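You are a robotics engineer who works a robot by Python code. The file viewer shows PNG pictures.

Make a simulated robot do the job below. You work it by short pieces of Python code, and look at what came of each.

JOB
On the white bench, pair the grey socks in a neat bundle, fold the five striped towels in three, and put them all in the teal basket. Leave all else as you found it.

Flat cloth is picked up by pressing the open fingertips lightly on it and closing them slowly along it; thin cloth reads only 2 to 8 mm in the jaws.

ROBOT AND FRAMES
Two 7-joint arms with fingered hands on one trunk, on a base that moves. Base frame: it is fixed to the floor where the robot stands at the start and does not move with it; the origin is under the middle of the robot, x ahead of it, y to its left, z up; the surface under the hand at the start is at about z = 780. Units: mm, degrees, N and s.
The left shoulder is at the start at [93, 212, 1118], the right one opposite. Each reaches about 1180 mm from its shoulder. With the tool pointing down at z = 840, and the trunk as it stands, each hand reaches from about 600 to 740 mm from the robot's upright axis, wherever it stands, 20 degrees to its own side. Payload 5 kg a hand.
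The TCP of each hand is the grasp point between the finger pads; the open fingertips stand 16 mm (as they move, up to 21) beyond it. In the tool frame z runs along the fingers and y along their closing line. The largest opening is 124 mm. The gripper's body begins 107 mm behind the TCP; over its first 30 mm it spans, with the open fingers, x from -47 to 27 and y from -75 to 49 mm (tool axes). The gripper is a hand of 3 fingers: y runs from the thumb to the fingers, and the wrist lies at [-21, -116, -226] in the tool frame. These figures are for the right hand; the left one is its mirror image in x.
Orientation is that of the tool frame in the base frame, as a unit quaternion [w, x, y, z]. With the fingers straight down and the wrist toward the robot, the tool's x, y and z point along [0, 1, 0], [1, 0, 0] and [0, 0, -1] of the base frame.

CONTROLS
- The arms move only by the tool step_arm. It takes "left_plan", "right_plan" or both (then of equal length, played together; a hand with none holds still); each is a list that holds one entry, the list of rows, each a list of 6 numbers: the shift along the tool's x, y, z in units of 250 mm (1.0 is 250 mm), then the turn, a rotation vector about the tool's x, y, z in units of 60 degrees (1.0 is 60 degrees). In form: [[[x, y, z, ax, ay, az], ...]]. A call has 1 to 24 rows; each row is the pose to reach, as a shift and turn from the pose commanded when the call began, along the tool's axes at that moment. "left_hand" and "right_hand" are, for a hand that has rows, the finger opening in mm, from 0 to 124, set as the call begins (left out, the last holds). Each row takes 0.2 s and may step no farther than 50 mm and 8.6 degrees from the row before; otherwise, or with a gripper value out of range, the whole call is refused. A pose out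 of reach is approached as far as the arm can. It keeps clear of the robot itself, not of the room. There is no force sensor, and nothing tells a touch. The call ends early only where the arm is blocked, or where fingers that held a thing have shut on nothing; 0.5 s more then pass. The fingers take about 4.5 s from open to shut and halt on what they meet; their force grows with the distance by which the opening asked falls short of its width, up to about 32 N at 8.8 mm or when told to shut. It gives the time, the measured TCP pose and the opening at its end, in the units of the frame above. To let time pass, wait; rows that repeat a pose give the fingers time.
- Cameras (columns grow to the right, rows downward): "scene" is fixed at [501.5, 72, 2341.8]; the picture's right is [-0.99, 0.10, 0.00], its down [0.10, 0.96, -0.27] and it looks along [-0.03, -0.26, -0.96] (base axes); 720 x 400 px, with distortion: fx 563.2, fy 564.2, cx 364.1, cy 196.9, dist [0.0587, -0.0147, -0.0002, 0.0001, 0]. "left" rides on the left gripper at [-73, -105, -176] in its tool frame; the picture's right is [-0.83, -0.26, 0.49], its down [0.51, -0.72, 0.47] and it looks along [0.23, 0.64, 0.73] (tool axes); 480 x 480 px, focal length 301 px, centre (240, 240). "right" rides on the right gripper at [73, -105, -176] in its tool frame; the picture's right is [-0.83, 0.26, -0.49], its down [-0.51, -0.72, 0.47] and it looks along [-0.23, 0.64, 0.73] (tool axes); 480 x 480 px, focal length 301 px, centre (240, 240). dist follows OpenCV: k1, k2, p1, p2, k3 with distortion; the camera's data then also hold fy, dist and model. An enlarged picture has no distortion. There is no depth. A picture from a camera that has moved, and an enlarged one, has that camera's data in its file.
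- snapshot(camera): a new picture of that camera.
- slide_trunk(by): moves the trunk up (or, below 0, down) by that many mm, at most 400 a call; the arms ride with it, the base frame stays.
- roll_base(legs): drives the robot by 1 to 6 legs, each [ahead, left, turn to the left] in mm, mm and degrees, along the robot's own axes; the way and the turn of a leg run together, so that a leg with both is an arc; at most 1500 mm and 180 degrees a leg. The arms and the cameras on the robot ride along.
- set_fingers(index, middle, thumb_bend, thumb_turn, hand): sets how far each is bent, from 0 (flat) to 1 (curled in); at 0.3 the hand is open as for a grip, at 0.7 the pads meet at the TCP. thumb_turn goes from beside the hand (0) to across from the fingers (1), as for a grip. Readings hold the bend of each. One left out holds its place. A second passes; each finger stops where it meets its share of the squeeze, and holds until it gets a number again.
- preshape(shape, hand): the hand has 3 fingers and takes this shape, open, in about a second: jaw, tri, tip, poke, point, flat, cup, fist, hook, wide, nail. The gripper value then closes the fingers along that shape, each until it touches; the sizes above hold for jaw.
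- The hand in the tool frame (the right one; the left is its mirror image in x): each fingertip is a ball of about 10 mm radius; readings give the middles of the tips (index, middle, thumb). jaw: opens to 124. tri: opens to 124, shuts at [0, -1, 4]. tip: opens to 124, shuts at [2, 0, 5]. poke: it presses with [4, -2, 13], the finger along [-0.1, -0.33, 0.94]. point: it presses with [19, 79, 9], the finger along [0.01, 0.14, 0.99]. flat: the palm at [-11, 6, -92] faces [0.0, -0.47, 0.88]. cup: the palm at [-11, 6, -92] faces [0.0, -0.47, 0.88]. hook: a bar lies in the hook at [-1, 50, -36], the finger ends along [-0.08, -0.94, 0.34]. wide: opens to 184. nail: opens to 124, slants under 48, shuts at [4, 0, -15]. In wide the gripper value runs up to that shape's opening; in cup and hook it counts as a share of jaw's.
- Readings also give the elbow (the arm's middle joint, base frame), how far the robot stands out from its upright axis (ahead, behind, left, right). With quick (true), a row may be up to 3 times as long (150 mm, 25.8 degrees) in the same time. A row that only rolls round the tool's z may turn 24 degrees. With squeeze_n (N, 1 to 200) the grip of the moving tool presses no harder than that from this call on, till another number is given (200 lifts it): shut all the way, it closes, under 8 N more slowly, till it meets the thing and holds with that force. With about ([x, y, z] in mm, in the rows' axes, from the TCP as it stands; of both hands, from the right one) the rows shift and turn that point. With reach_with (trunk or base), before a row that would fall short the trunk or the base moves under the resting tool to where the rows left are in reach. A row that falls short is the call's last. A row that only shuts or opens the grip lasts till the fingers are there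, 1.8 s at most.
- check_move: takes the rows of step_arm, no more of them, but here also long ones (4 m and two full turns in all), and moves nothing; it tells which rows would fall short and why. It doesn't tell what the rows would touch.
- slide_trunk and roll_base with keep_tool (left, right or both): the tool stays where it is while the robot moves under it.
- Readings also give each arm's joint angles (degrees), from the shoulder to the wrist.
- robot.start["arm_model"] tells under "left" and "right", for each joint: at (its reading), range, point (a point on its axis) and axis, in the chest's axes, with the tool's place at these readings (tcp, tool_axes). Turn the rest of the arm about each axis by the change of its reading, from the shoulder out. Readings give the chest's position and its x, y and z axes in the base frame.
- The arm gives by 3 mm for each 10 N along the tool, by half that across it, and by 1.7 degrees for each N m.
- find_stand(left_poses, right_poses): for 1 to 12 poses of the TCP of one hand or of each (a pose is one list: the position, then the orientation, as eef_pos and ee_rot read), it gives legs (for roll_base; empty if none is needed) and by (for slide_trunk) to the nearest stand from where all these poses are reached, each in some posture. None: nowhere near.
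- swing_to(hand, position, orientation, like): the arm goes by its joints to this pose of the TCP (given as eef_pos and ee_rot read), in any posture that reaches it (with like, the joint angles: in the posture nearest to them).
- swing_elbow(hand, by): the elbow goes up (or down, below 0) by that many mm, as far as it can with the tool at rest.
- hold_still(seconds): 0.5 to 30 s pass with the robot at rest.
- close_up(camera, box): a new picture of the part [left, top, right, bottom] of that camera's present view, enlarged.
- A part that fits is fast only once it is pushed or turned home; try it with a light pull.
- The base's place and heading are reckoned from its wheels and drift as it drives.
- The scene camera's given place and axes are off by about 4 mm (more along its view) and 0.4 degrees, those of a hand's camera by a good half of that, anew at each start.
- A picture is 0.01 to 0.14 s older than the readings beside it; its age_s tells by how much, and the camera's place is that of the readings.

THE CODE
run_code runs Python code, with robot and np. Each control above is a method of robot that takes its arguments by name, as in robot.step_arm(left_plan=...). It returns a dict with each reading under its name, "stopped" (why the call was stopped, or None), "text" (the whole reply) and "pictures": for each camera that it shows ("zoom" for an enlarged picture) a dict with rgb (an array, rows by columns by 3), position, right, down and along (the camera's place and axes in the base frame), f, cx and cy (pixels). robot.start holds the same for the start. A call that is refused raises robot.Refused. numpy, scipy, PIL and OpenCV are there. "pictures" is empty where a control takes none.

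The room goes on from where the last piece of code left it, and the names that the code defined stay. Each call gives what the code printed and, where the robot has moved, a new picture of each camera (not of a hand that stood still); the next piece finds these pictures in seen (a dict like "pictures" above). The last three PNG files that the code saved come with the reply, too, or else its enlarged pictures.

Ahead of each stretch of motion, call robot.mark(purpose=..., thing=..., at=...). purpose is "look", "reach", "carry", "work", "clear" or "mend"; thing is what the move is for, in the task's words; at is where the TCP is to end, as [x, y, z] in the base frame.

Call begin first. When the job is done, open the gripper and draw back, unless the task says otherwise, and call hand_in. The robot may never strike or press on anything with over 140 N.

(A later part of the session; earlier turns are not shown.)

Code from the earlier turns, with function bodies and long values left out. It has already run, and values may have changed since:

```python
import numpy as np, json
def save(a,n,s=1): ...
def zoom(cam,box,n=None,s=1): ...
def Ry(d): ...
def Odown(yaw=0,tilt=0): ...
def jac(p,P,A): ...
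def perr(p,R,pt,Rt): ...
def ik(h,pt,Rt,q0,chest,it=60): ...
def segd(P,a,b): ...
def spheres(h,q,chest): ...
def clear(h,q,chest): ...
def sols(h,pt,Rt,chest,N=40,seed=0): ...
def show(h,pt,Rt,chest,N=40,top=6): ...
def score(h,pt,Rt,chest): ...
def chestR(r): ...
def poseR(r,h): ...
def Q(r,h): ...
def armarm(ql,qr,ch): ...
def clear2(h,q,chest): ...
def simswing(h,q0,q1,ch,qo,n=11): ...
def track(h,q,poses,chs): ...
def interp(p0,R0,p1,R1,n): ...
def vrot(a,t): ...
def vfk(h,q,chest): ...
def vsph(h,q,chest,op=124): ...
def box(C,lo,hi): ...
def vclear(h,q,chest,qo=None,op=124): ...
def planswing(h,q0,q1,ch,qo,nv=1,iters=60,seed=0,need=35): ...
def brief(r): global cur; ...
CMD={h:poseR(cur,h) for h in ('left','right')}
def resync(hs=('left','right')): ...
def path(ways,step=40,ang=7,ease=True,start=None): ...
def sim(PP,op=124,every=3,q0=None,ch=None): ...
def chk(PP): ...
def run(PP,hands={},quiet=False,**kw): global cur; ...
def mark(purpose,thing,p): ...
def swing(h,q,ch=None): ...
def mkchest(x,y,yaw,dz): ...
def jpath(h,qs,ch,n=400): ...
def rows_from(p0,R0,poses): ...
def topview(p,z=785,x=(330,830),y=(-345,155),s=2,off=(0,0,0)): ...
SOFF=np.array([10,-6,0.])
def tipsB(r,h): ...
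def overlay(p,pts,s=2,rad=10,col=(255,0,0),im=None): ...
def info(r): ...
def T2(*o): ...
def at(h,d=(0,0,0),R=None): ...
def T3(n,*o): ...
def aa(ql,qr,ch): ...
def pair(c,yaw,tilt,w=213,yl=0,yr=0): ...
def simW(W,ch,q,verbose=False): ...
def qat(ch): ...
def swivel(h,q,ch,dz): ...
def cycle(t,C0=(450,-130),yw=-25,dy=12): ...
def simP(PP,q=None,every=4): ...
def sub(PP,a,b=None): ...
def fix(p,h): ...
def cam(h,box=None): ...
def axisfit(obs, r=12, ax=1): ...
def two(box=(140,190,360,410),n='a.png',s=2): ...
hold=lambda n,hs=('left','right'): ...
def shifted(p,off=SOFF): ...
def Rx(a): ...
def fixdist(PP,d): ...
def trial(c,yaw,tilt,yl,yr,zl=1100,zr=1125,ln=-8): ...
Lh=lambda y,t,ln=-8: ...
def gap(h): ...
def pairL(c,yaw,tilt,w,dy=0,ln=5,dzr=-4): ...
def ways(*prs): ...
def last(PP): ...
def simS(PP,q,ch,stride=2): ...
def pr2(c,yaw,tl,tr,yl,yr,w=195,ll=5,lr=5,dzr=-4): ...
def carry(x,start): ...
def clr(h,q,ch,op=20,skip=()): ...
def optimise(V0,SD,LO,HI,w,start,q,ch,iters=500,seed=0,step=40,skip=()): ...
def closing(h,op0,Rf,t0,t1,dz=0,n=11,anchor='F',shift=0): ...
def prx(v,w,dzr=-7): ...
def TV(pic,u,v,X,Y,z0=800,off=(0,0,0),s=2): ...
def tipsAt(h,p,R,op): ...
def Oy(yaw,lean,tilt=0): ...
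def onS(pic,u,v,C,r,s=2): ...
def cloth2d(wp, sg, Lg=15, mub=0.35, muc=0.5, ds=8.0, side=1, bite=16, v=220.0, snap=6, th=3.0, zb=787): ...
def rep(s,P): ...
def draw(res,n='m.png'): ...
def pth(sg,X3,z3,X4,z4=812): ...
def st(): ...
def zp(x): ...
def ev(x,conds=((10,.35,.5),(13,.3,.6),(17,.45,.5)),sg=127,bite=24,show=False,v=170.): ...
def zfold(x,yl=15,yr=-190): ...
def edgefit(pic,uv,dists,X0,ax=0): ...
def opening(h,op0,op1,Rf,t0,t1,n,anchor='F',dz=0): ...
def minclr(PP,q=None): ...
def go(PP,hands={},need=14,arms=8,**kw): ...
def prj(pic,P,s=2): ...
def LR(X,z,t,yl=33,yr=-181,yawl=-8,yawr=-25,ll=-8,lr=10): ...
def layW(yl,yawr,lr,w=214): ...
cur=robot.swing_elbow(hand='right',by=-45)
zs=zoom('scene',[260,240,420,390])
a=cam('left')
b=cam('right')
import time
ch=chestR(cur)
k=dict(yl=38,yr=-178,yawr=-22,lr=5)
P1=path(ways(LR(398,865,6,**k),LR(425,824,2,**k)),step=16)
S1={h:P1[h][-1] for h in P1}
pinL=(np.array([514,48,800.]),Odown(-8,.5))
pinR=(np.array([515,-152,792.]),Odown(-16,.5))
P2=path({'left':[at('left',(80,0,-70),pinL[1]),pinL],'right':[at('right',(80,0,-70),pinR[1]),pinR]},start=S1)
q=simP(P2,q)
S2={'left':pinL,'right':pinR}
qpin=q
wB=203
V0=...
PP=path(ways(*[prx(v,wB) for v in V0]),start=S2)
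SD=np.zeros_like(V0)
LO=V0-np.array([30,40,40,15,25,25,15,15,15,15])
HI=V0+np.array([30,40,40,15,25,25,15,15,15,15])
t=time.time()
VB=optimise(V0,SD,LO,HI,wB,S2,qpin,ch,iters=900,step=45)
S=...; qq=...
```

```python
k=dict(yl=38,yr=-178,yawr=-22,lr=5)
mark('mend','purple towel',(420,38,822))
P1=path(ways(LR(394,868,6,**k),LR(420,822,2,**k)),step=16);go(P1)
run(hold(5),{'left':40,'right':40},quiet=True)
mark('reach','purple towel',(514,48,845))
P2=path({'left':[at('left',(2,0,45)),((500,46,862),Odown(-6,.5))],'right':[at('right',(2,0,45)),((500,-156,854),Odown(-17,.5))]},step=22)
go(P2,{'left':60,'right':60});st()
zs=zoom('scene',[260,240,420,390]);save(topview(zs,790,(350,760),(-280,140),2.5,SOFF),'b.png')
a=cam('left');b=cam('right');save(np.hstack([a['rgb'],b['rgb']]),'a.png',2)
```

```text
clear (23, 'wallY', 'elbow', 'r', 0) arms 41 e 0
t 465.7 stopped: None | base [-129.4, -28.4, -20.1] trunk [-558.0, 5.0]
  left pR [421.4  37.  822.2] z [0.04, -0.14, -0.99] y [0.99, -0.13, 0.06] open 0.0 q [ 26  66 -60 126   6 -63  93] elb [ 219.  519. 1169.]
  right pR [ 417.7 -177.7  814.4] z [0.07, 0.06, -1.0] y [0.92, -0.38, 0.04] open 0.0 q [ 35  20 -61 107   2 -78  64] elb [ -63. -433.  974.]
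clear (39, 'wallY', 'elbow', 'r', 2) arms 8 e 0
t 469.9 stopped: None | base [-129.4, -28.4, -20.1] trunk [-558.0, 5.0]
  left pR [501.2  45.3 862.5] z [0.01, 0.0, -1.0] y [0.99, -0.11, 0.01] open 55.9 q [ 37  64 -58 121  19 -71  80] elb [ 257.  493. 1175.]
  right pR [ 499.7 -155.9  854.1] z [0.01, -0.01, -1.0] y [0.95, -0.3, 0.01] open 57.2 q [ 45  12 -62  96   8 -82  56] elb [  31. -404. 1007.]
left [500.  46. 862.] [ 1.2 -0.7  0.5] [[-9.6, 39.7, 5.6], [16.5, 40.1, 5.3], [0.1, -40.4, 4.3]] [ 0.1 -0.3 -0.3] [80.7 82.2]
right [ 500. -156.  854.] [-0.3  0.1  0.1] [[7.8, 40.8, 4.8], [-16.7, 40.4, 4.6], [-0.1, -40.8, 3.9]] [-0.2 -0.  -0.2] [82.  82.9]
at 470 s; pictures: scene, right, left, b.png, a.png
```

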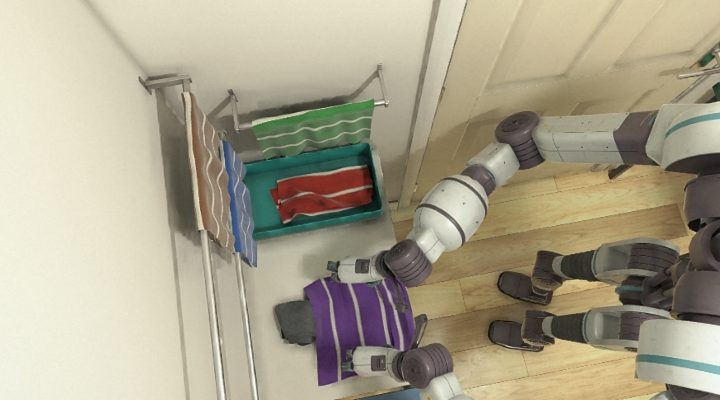

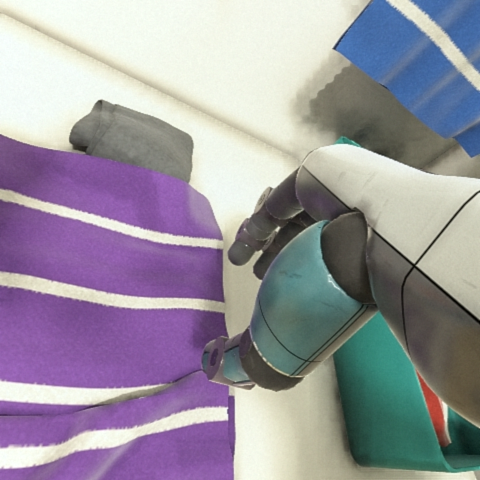

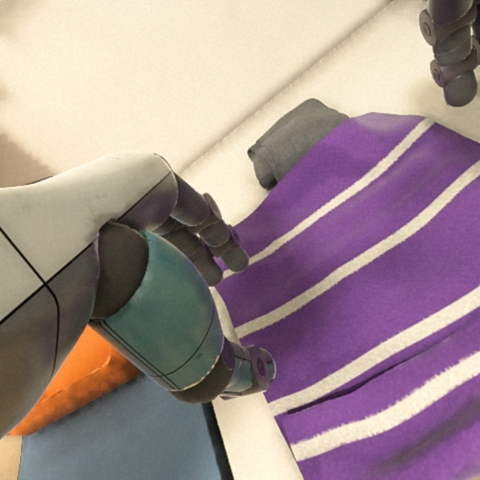

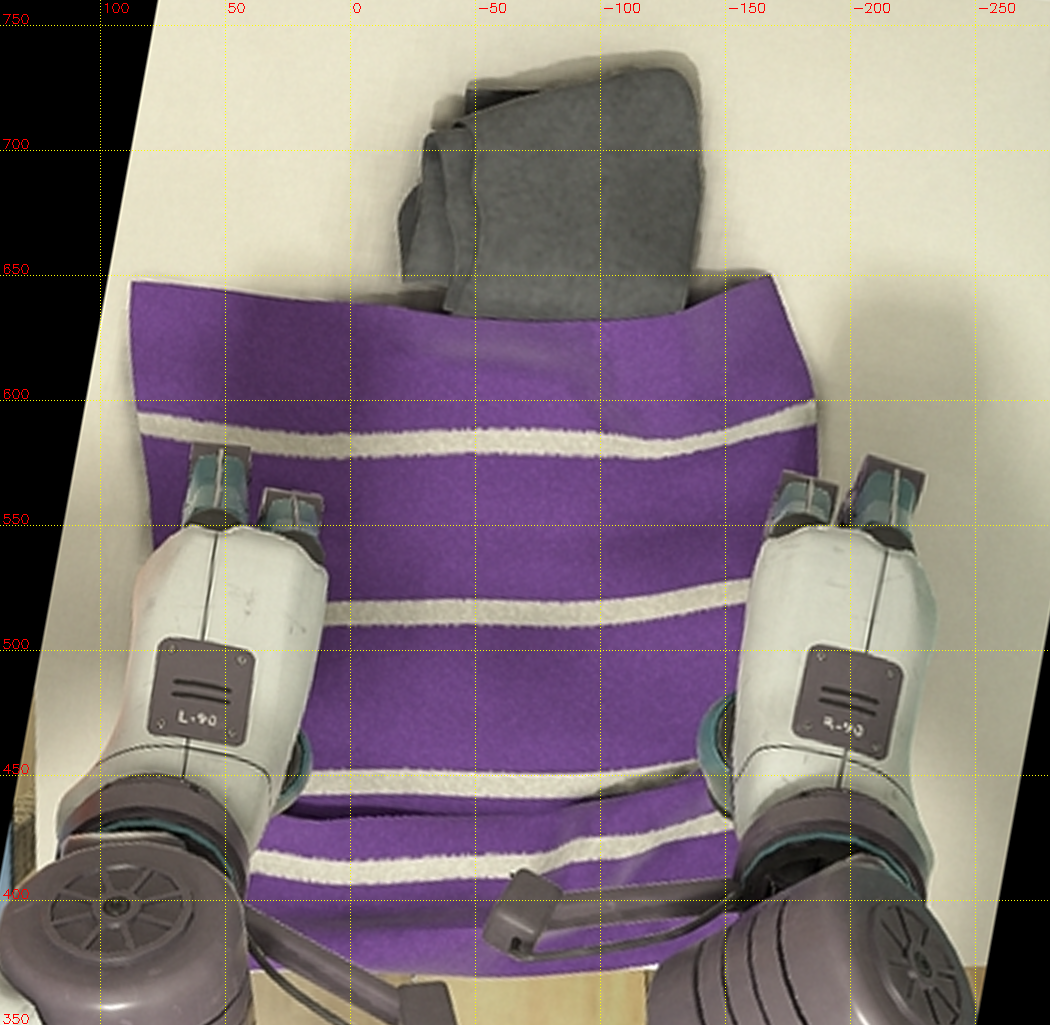

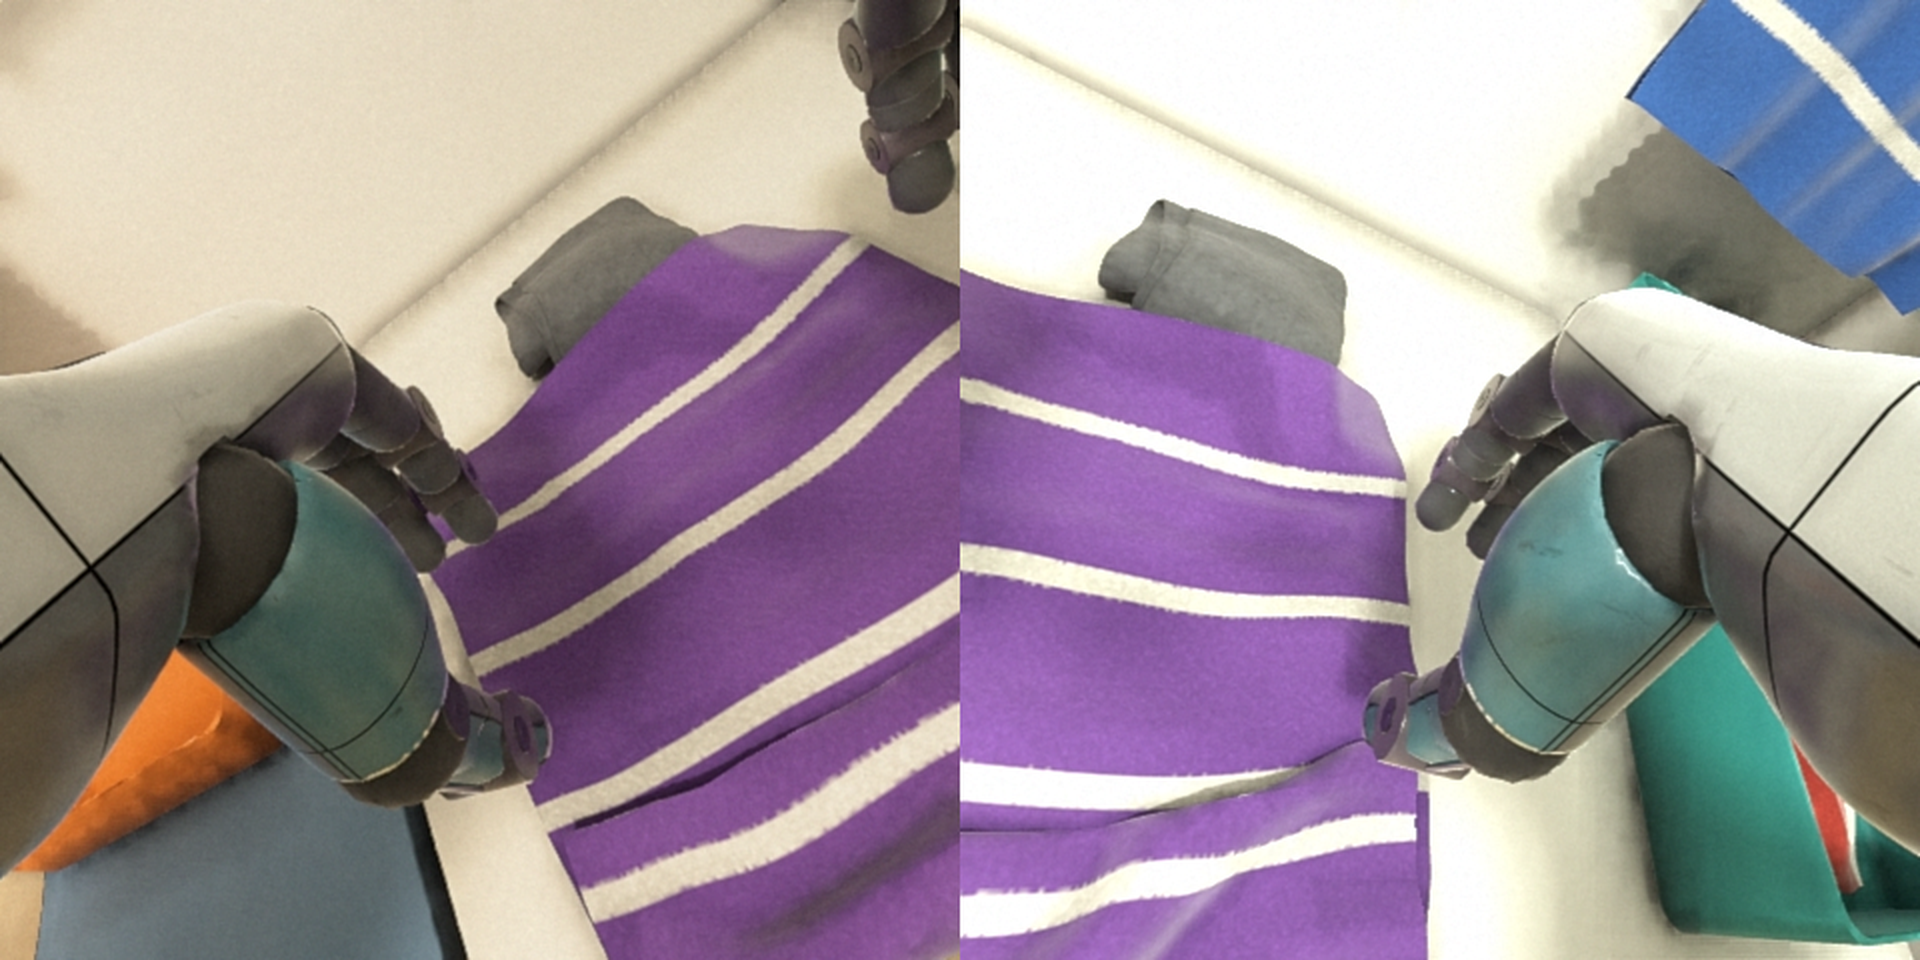

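```python
A=topview(a,788,(400,660),(-20,120),3.5);B=topview(b,780,(400,660),(-230,-90),3.5);save(np.hstack([A,B]),'a.png')
```

```text
at 470 s; pictures: a.png
```

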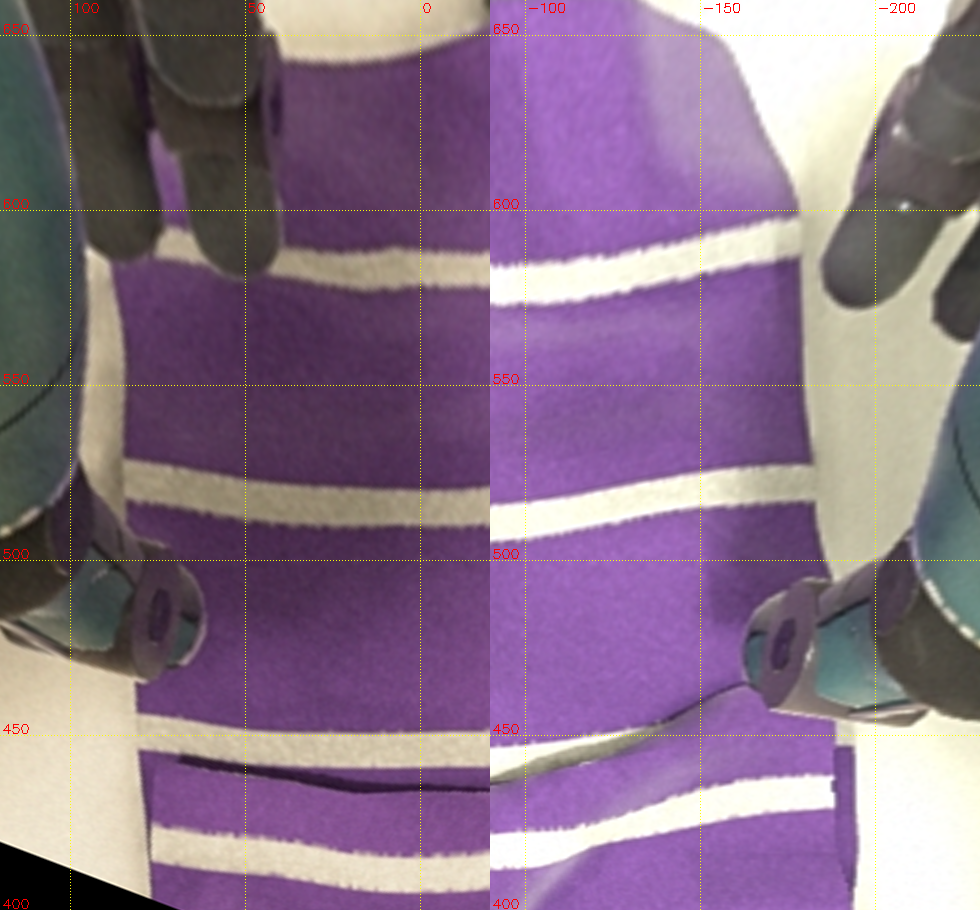

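```python
RL=Odown(-9,.5);RR=Odown(-14,.5)
mark('reach','purple towel',(515,53,799))
PP=path({'left':[((514,53,815),RL),((515,53,799.3),RL)],'right':[((517,-148,807),RR),((518,-148,791.3),RR)]},step=16)
go(PP,need=-10);st()
run(hold(16),{'left':0,'right':0},squeeze_n=6);st()
a,b=two()
```

```text
clear (43, 'bench', 'kn', 'r', 6) arms 9 e 0
t 471.8 stopped: None | base [-129.4, -28.3, -20.1] trunk [-558.0, 5.0]
  left pR [516.4  52.  801. ] z [0.01, -0.0, -1.0] y [0.99, -0.16, 0.01] open 56.3 q [ 35  62 -60 113  16 -62  78] elb [ 252.  487. 1158.]
  right pR [ 518.1 -147.5  793.6] z [0.01, -0.0, -1.0] y [0.97, -0.24, 0.01] open 57.4 q [ 44  10 -63  88   7 -73  54] elb [  32. -386.  999.]
left [515.   53.  799.3] [ 1.4 -1.   1.7] [[-7.8, 38.9, 4.6], [15.3, 38.4, 5.5], [-0.1, -41.8, 2.9]] [-0.1 -0.2 -0.1] [81.1 81.7]
right [ 518.  -148.   791.3] [0.1 0.5 2.3] [[7.8, 40.8, 4.8], [-16.7, 40.4, 4.6], [0.2, -39.5, 3.3]] [-0.   0.1 -0.1] [80.7 81.7]
t 477.7 stopped: None | base [-129.4, -28.4, -20.1] trunk [-558.0, 5.0]
  left pR [516.6  51.5 801.5] z [0.01, -0.0, -1.0] y [0.99, -0.16, 0.01] open 0.0 q [ 35  62 -60 113  16 -62  78] elb [ 252.  487. 1158.]
  right pR [ 518.5 -146.2  794.4] z [0.01, -0.0, -1.0] y [0.97, -0.24, 0.01] open 0.0 q [ 44  10 -63  88   7 -73  54] elb [  32. -386.  999.]
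left [515.   53.  799.3] [ 1.6 -1.5  2.2] [[-9.6, 5.7, 4.9], [15.3, 5.3, 5.1], [-1.6, -14.9, 4.5]] [-0.2 -0.3 -0.3] [22.1 26.3]
right [ 518.  -148.   791.3] [0.5 1.8 3.1] [[7.6, 2.2, 5.1], [-15.3, 4.9, 4.4], [-1.1, -15.7, 5.2]] [ 0.   0.  -0.1] [19.9 25. ]
at 478 s; pictures: scene, right, left, a.png
```

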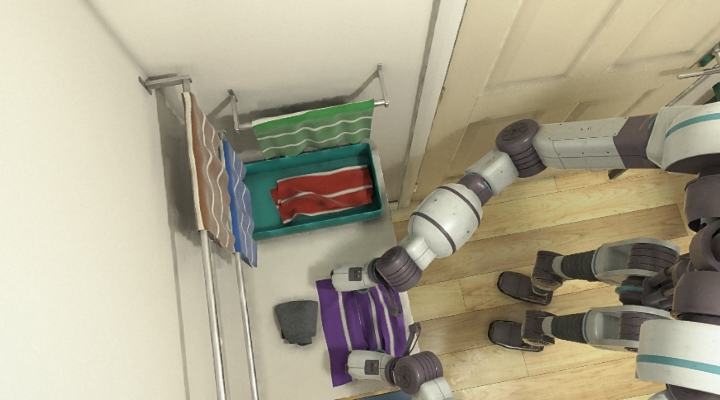

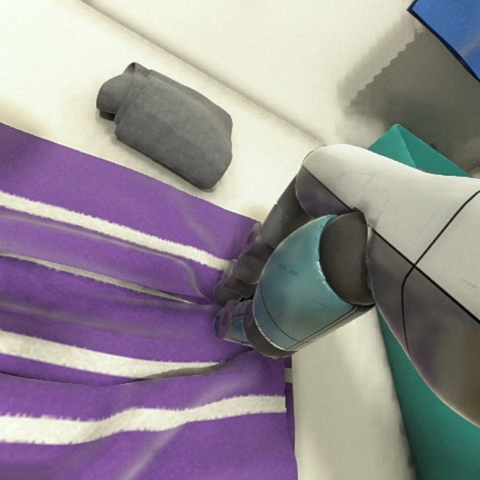

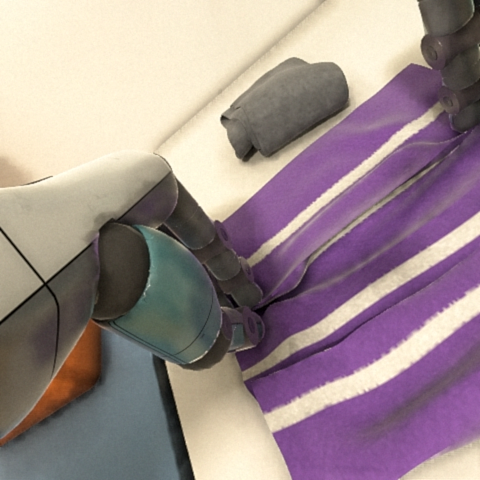

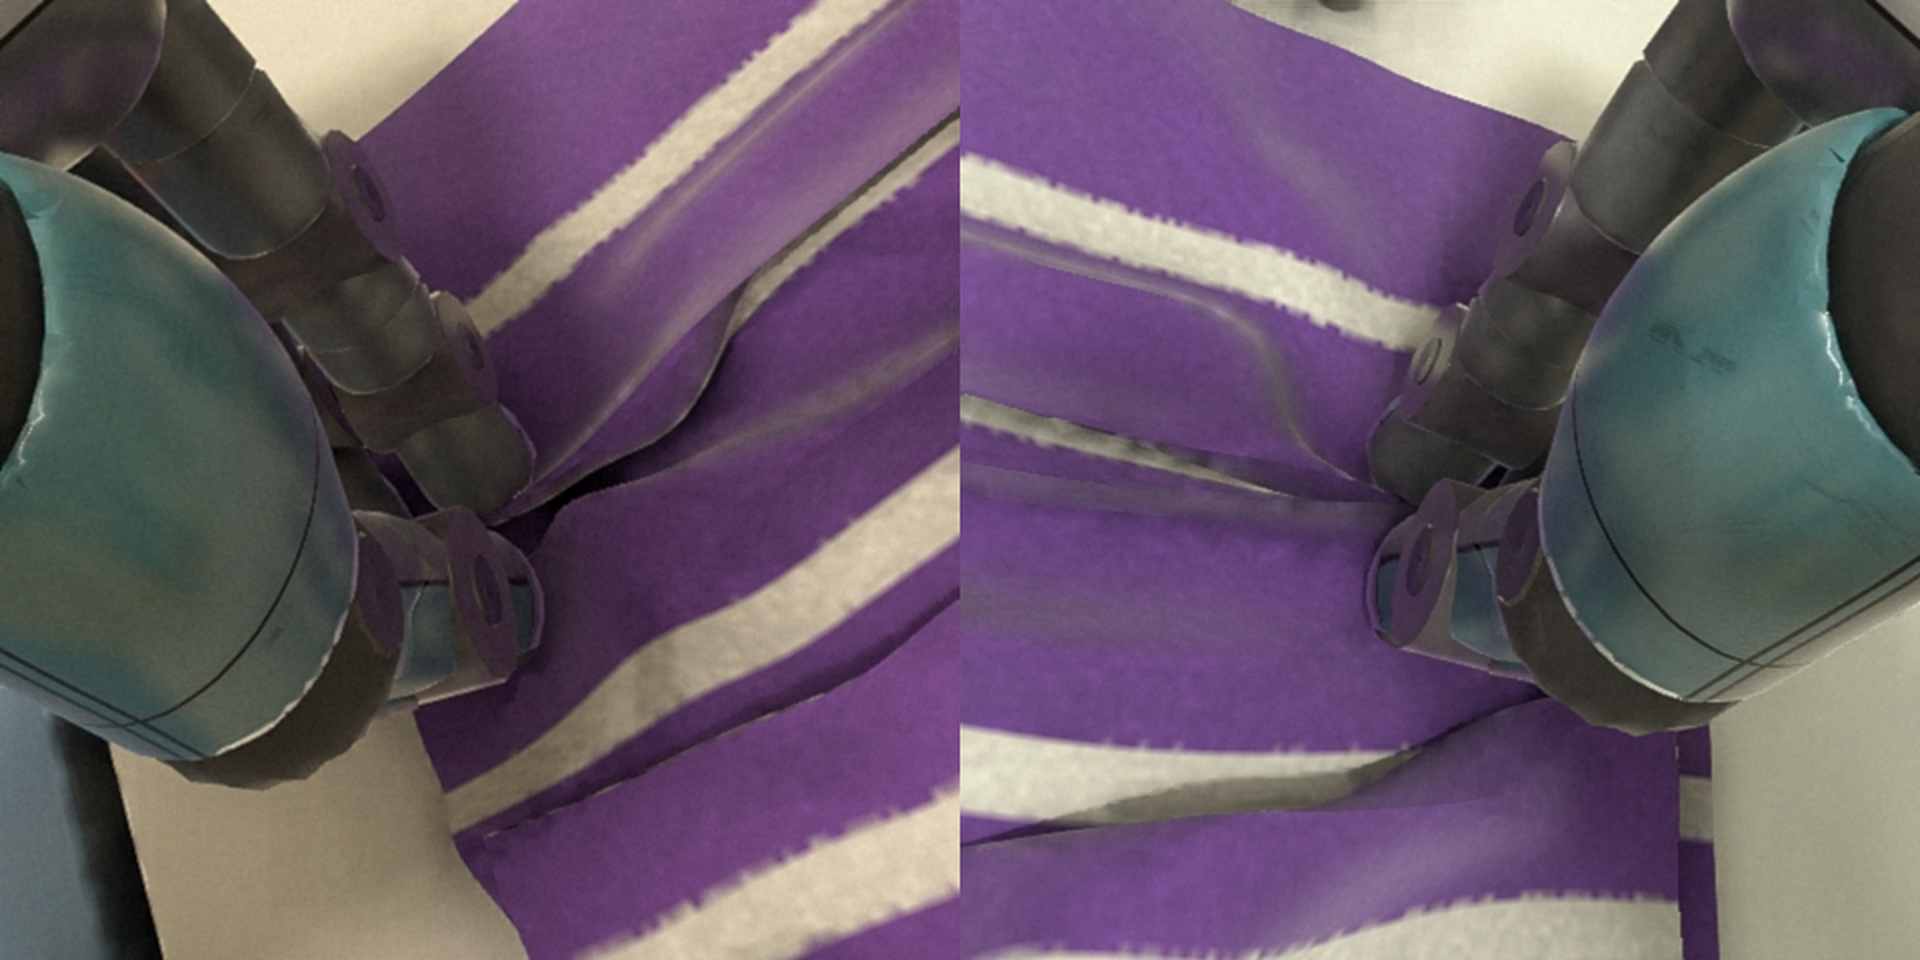

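```python
wB=201
mark('work','purple towel',(530,35,1075))
S={h:at(h,(0,0,8)) for h in CMD}
P=path({'left':[((517,52,860),Odown(-9,3)),((535,38,1000),Lh(-14,10,-10)),((548,20,1075),Lh(-18,14,-12))],
        'right':[((520,-149,853),Odown(-15,3)),((525,-162,993),Oy(-22,12,10)),((520,-179,1068),Oy(-25,18,16))]},start=S,step=24)
P=fixdist(P,201.5)
PP={h:[at(h,(0,0,2)),S[h]]+P[h] for h in CMD};simP(PP)
go(PP,squeeze_n=13);st()
a=cam('left');b=cam('right');save(np.hstack([a['rgb'],b['rgb']]),'a.png',2);zs=zoom('scene',[240,230,420,400],'b.png',2)
```

```text
sim n 16 e 0 clear (45, 'bench', 'kn', 'r', 0) lim (14, 'l', 4, 13) arms (16, 'cam', 'cam', 0) |q6|min 55
    [ 44  76 -49 130  25 -55  79] [ 47  14 -50 114   3 -85  66] Relb [  33. -423. 1020.]
clear (45, 'bench', 'kn', 'r', 0) arms 16 e 0
t 481.5 stopped: None | base [-129.4, -28.3, -20.1] trunk [-558.0, 5.0]
  left pR [ 548.7   19.9 1075.4] z [0.23, -0.28, -0.93] y [0.92, -0.24, 0.3] open 0.0 q [ 43  76 -48 130  25 -55  79] elb [ 244.  546. 1273.]
  right pR [ 520.1 -178.2 1068.1] z [0.37, 0.15, -0.92] y [0.84, -0.48, 0.26] open 0.0 q [ 47  14 -51 114   3 -86  66] elb [  35. -423. 1020.]
left [ 548.    20.2 1075. ] [ 0.6 -0.3  0.4] [[-7.7, 5.9, 4.8], [15.6, 4.3, 5.1], [-1.3, -13.7, 3.9]] [-0.1 -0.   0. ] [20.6 24.7]
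right [ 520.  -179.2 1068. ] [0.2 1.  0.1] [[8.2, 3.1, 4.4], [-14.3, 4.1, 4.3], [-1.7, -14.8, 5.0]] [-0.2  0.1  0. ] [20.5 22.7]
at 483 s; pictures: scene, right, left, a.png, b.png
```

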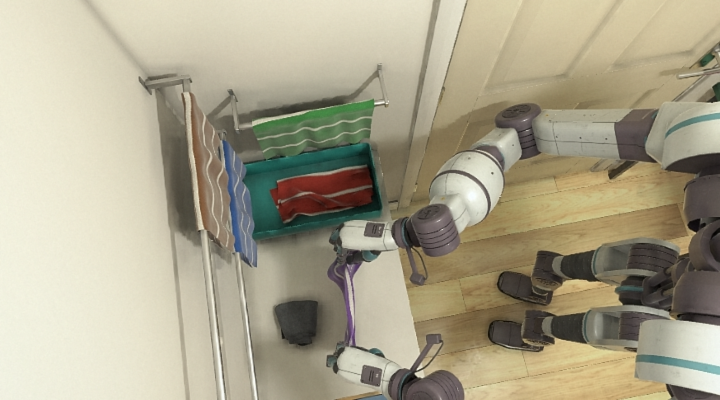

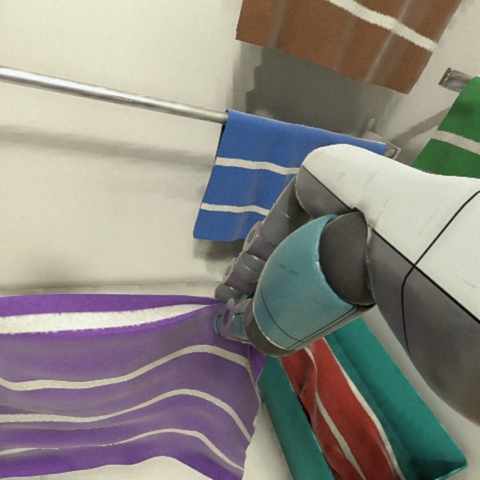

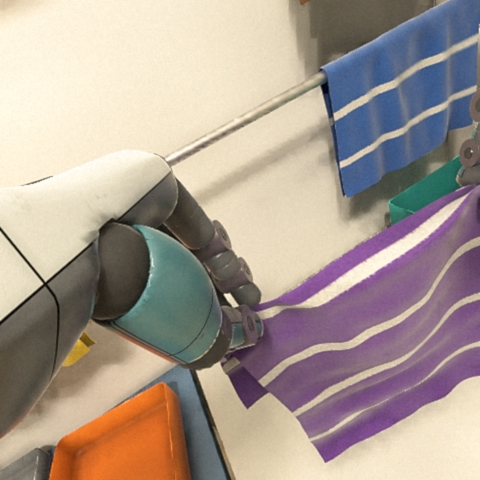

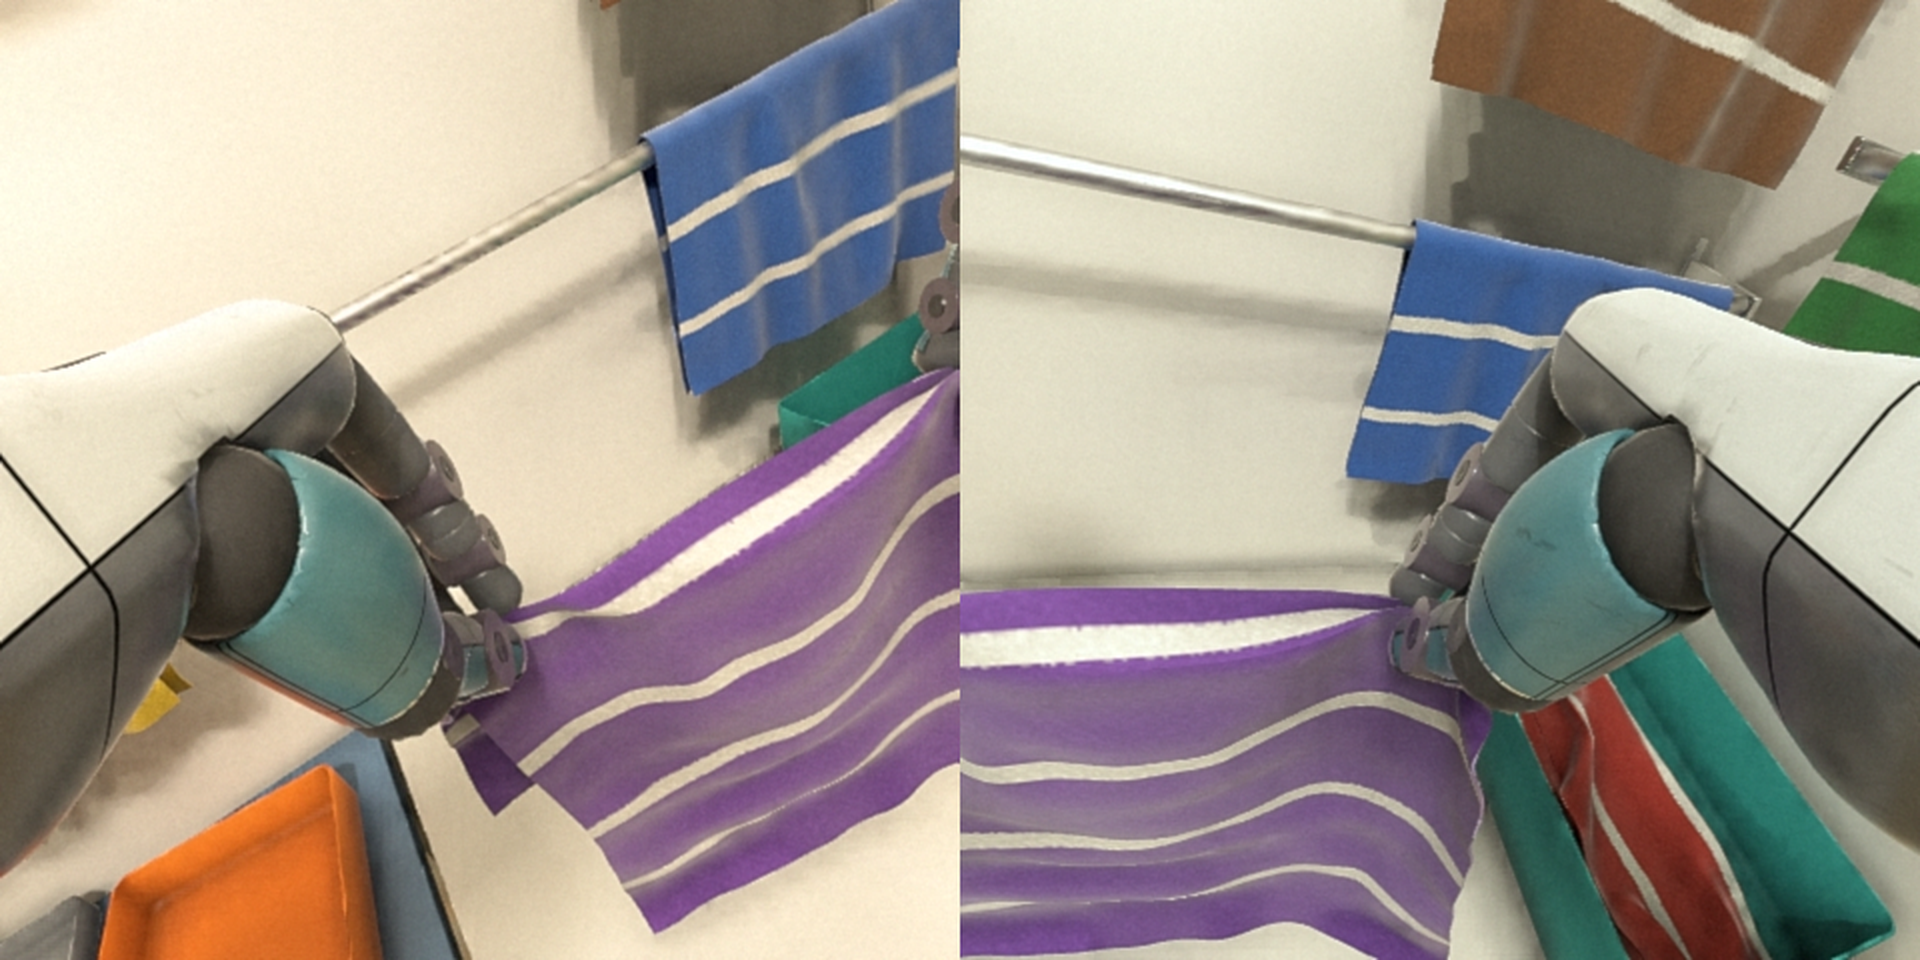

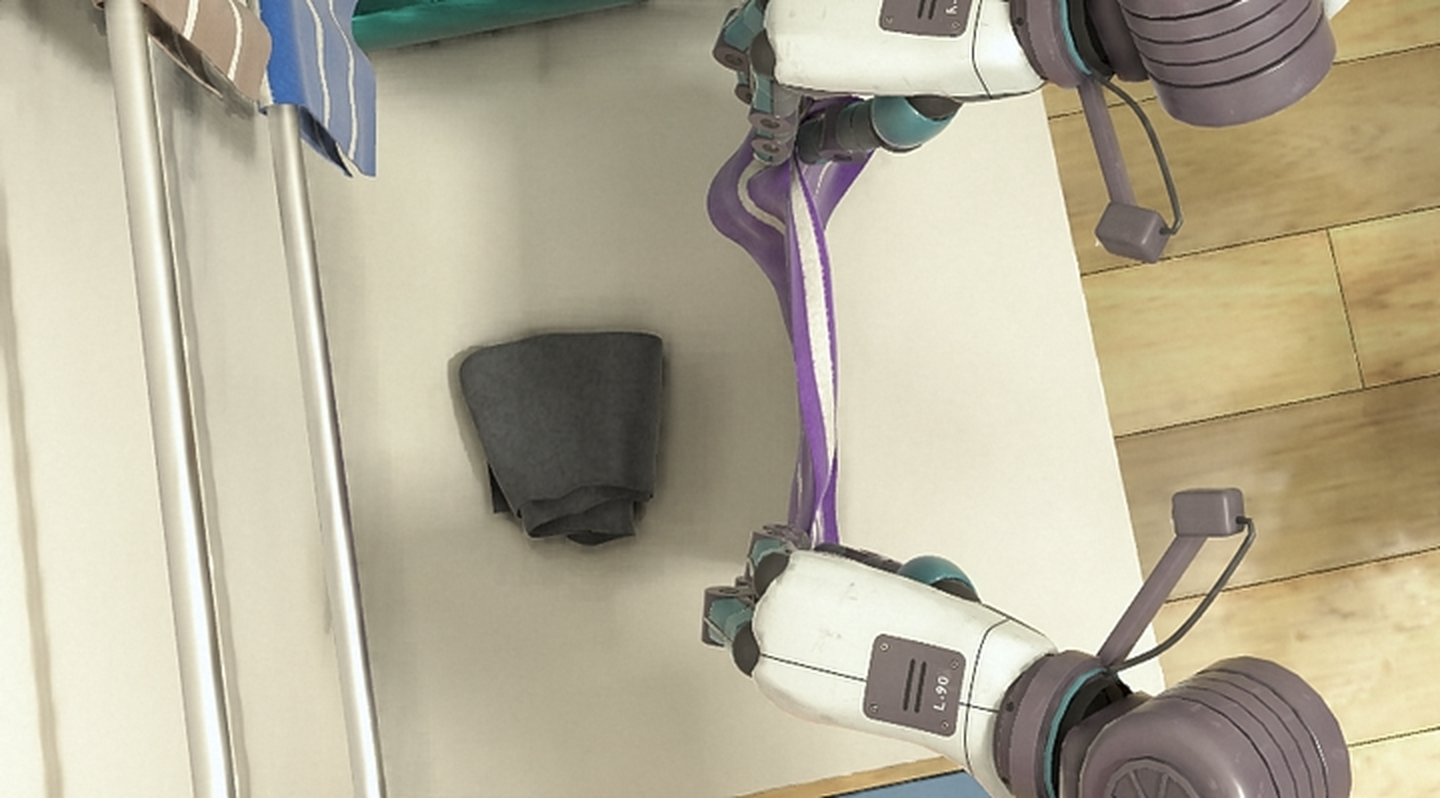

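```python
wB=203
VB=np.array([[556,-195,1140,-43,20,36,5,12,8,20],
[553,-340,1145,-83,22,28,11,22,-3,24],
[553,-378,1120,-90,28,32,14,24,0,22],
[553,-370,1058,-90,42,42,16,22,5,16],
[553,-434,997,-90,56,52,15,16,3,9],
[553,-500,932,-90,58,56,13,18,7,2],
[553,-477,915,-90,46,50,17,21,3,0],
[553,-432,869,-90,15,15,12,19,-2,2],
[553,-389,824,-90,-1,-5,18,22,-3,1]],float)
qq=None;S=CMD
for v in VB:
    P=path(ways(prx(v,wB)),start=S,step=25);qq=simP(P,qq);S={h:P[h][-1] for h in P}
PP=fixdist(path(ways(*[prx(v,wB) for v in VB[:4]]),step=26),wB);chk(PP)
```

```text
sim n 9 e 0 clear (13, 'wallY', 'elbow', 'r', 8) lim (14, 'l', 4, 0) arms (64, 'cam', 'cam', 2) |q6|min 53
    [ 61  58 -52 113  45 -53  45] [ 42  22 -52 124 -24 -82  76] Relb [ -27. -465. 1009.]
sim n 11 e 0 clear (15, 'wallY', 'elbow', 'r', 0) lim (11, 'r', 6, 10) arms (92, 'cam', 'cam', 5) |q6|min 42
    [ 75  37 -62  87  73 -42  -6] [  41   16  -48  121  -38 -104   79] Relb [  -7. -427.  996.]
sim n 5 e 0 clear (29, 'brown', 'h3', 'l', 4) lim (10, 'r', 6, 3) arms (98, 'cam', 'cam', 3) |q6|min 37
    [ 72  31 -60  80  82 -37 -18] [  41   17  -50  116  -45 -105   82] Relb [ -12. -428.  994.]
sim n 5 e 0 clear (29, 'brown', 'h3', 'l', 0) lim (9, 'r', 6, 2) arms (72, 'cam', 'cam', 4) |q6|min 24
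    [ 59  31 -53  79  95 -24 -35] [  39   16  -56  108  -54 -106   85] Relb [ -18. -414.  984.]
sim n 6 e 0 clear (4, 'green', 'kn', 'r', 5) lim (8, 'r', 6, 5) arms (36, 'cam', 'cam', 5) |q6|min 23
    [ 47  13 -31  65 115 -29 -82] [  39   17  -58   96  -59 -107   89] Relb [ -25. -423.  985.]
sim n 6 e 0 clear (-8, 'green', 'kn', 'r', 1) lim (9, 'r', 6, 0) arms (36, 'cam', 'cam', 0) |q6|min 30
    [ 51   1 -23  42 121 -38 -99] [ 38  21 -58  89 -57 -99  92] Relb [ -50. -450.  989.]
sim n 2 e 0 clear (23, 'green', 'h3', 'l', 0) lim (17, 'r', 6, 0) arms (49, 'cam', 'cam', 0) |q6|min 26
    [ 51   9 -38  54 109 -26 -78] [ 37  21 -58  92 -52 -97  89] Relb [ -56. -446.  984.]
sim n 7 e 0 clear (26, 'blue', 'h3', 'l', 6) lim (17, 'r', 6, 3) arms (43, 'cam', 'cam', 6) |q6|min 24
    [ 67  16 -68  52  86 -33 -38] [ 35  16 -43  96 -23 -98  81] Relb [ -46. -412.  970.]
sim n 5 e 0 clear (23, 'basket', 'th', 'l', 4) lim (17, 'r', 6, 0) arms (28, 'cam', 'cam', 4) |q6|min 34
    [ 71  15 -77  50  74 -41 -17] [ 34  13 -36  92  -6 -97  75] Relb [ -35. -389.  964.]
every row is in reach
left fingertips at the last pose, as now bent (base frame): [[677.0, -328.0, 1060.0], [698.0, -319.0, 1057.0], [677.0, -311.0, 1047.0]]
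right fingertips at the last pose, as now bent (base frame): [[488.0, -333.0, 1052.0], [468.0, -344.0, 1048.0], [477.0, -325.0, 1037.0]]
at 485 s; pictures: scene
```

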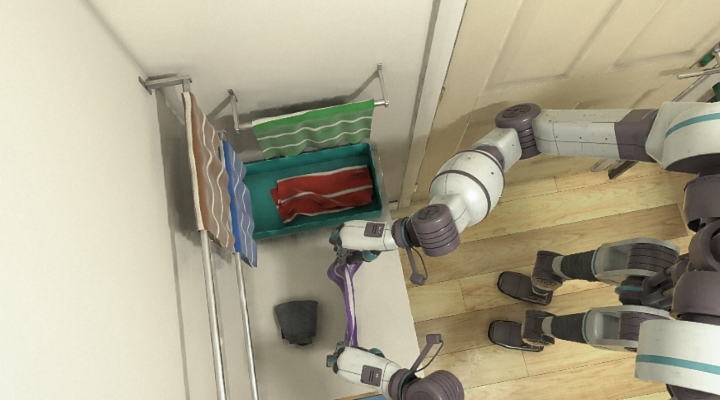

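```python
for v0 in ([556,-195,1140,-43,20,36,5,12,8,20],[575,-195,1140,-43,20,36,5,4,8,20],[575,-195,1140,-43,20,30,5,2,8,14],[580,-190,1140,-45,20,30,5,6,8,18]):
    VB[0]=v0;PP=fixdist(path(ways(*[prx(v,wB) for v in VB[:4]]),step=26),wB);print(v0);simP(PP)
```

```text
[556, -195, 1140, -43, 20, 36, 5, 12, 8, 20]
sim n 22 e 0 clear (13, 'wallY', 'elbow', 'r', 7) lim (9, 'r', 6, 19) arms (72, 'cam', 'cam', 21) |q6|min 24
    [ 59  31 -53  79  95 -24 -35] [  39   16  -57  108  -54 -106   85] Relb [ -18. -414.  984.]
[575, -195, 1140, -43, 20, 36, 5, 4, 8, 20]
sim n 22 e 0 clear (28, 'brown', 'kn', 'l', 11) lim (7, 'r', 6, 20) arms (66, 'cam', 'cam', 3) |q6|min 24
    [ 59  31 -53  79  95 -24 -35] [  41   17  -58  108  -53 -108   87] Relb [ -13. -425.  992.]
[575, -195, 1140, -43, 20, 30, 5, 2, 8, 14]
sim n 22 e 0 clear (22, 'wallY', 'elbow', 'r', 17) lim (5, 'r', 6, 20) arms (58, 'cam', 'cam', 5) |q6|min 24
    [ 59  31 -53  79  95 -24 -35] [  43   18  -61  108  -51 -110   88] Relb [  -6. -437. 1003.]
[580, -190, 1140, -45, 20, 30, 5, 6, 8, 18]
sim n 22 e 0 clear (25, 'brown', 'kn', 'l', 11) lim (6, 'r', 6, 20) arms (69, 'cam', 'cam', 2) |q6|min 24
    [ 59  31 -52  79  94 -24 -35] [  42   17  -60  108  -52 -109   87] Relb [  -9. -431.  998.]
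at 485 s; pictures: none, as the robot has not moved
```

```python
VB[0]=[572,-195,1140,-43,20,37,5,6,8,21]
PP=fixdist(path(ways(*[prx(v,wB) for v in VB[:4]]),step=24),wB)
mark('carry','purple towel',prx(VB[3],wB)[0][0])
go(PP);st()
a=cam('left');b=cam('right');save(np.hstack([a['rgb'],b['rgb']]),'a.png',2);zs=zoom('scene',[230,120,410,260],'b.png',2)
```

```text
clear (29, 'brown', 'h3', 'l', 20) arms 69 e 0
t 490.4 stopped: None | base [-129.4, -28.4, -20.1] trunk [-558.0, 5.0]
  left pR [ 654.9 -370.3 1059. ] z [0.12, -0.64, -0.76] y [0.26, -0.72, 0.65] open 0.0 q [ 59  31 -53  79  95 -24 -36] elb [ 370.  229. 1127.]
  right pR [ 450.8 -368.1 1050.7] z [0.44, -0.62, -0.65] y [0.08, -0.69, 0.72] open 0.0 q [  33   11  -49  108  -61 -100   81] elb [ -38. -365.  954.]
left [ 654.4 -370.  1058. ] [ 0.4 -0.3  1. ] [[-7.7, 5.9, 4.8], [14.8, 3.3, 4.3], [-2.2, -12.9, 3.0]] [ 0.1 -0.1 -0.1] [19.7 23.5]
right [ 451.6 -370.  1051. ] [-0.8  1.9 -0.3] [[8.2, 3.1, 4.4], [-14.3, 4.1, 4.3], [-1.7, -14.8, 5.0]] [ 0.1  0.1 -0.1] [20.5 22.7]
at 492 s; pictures: scene, right, left, a.png, b.png
```

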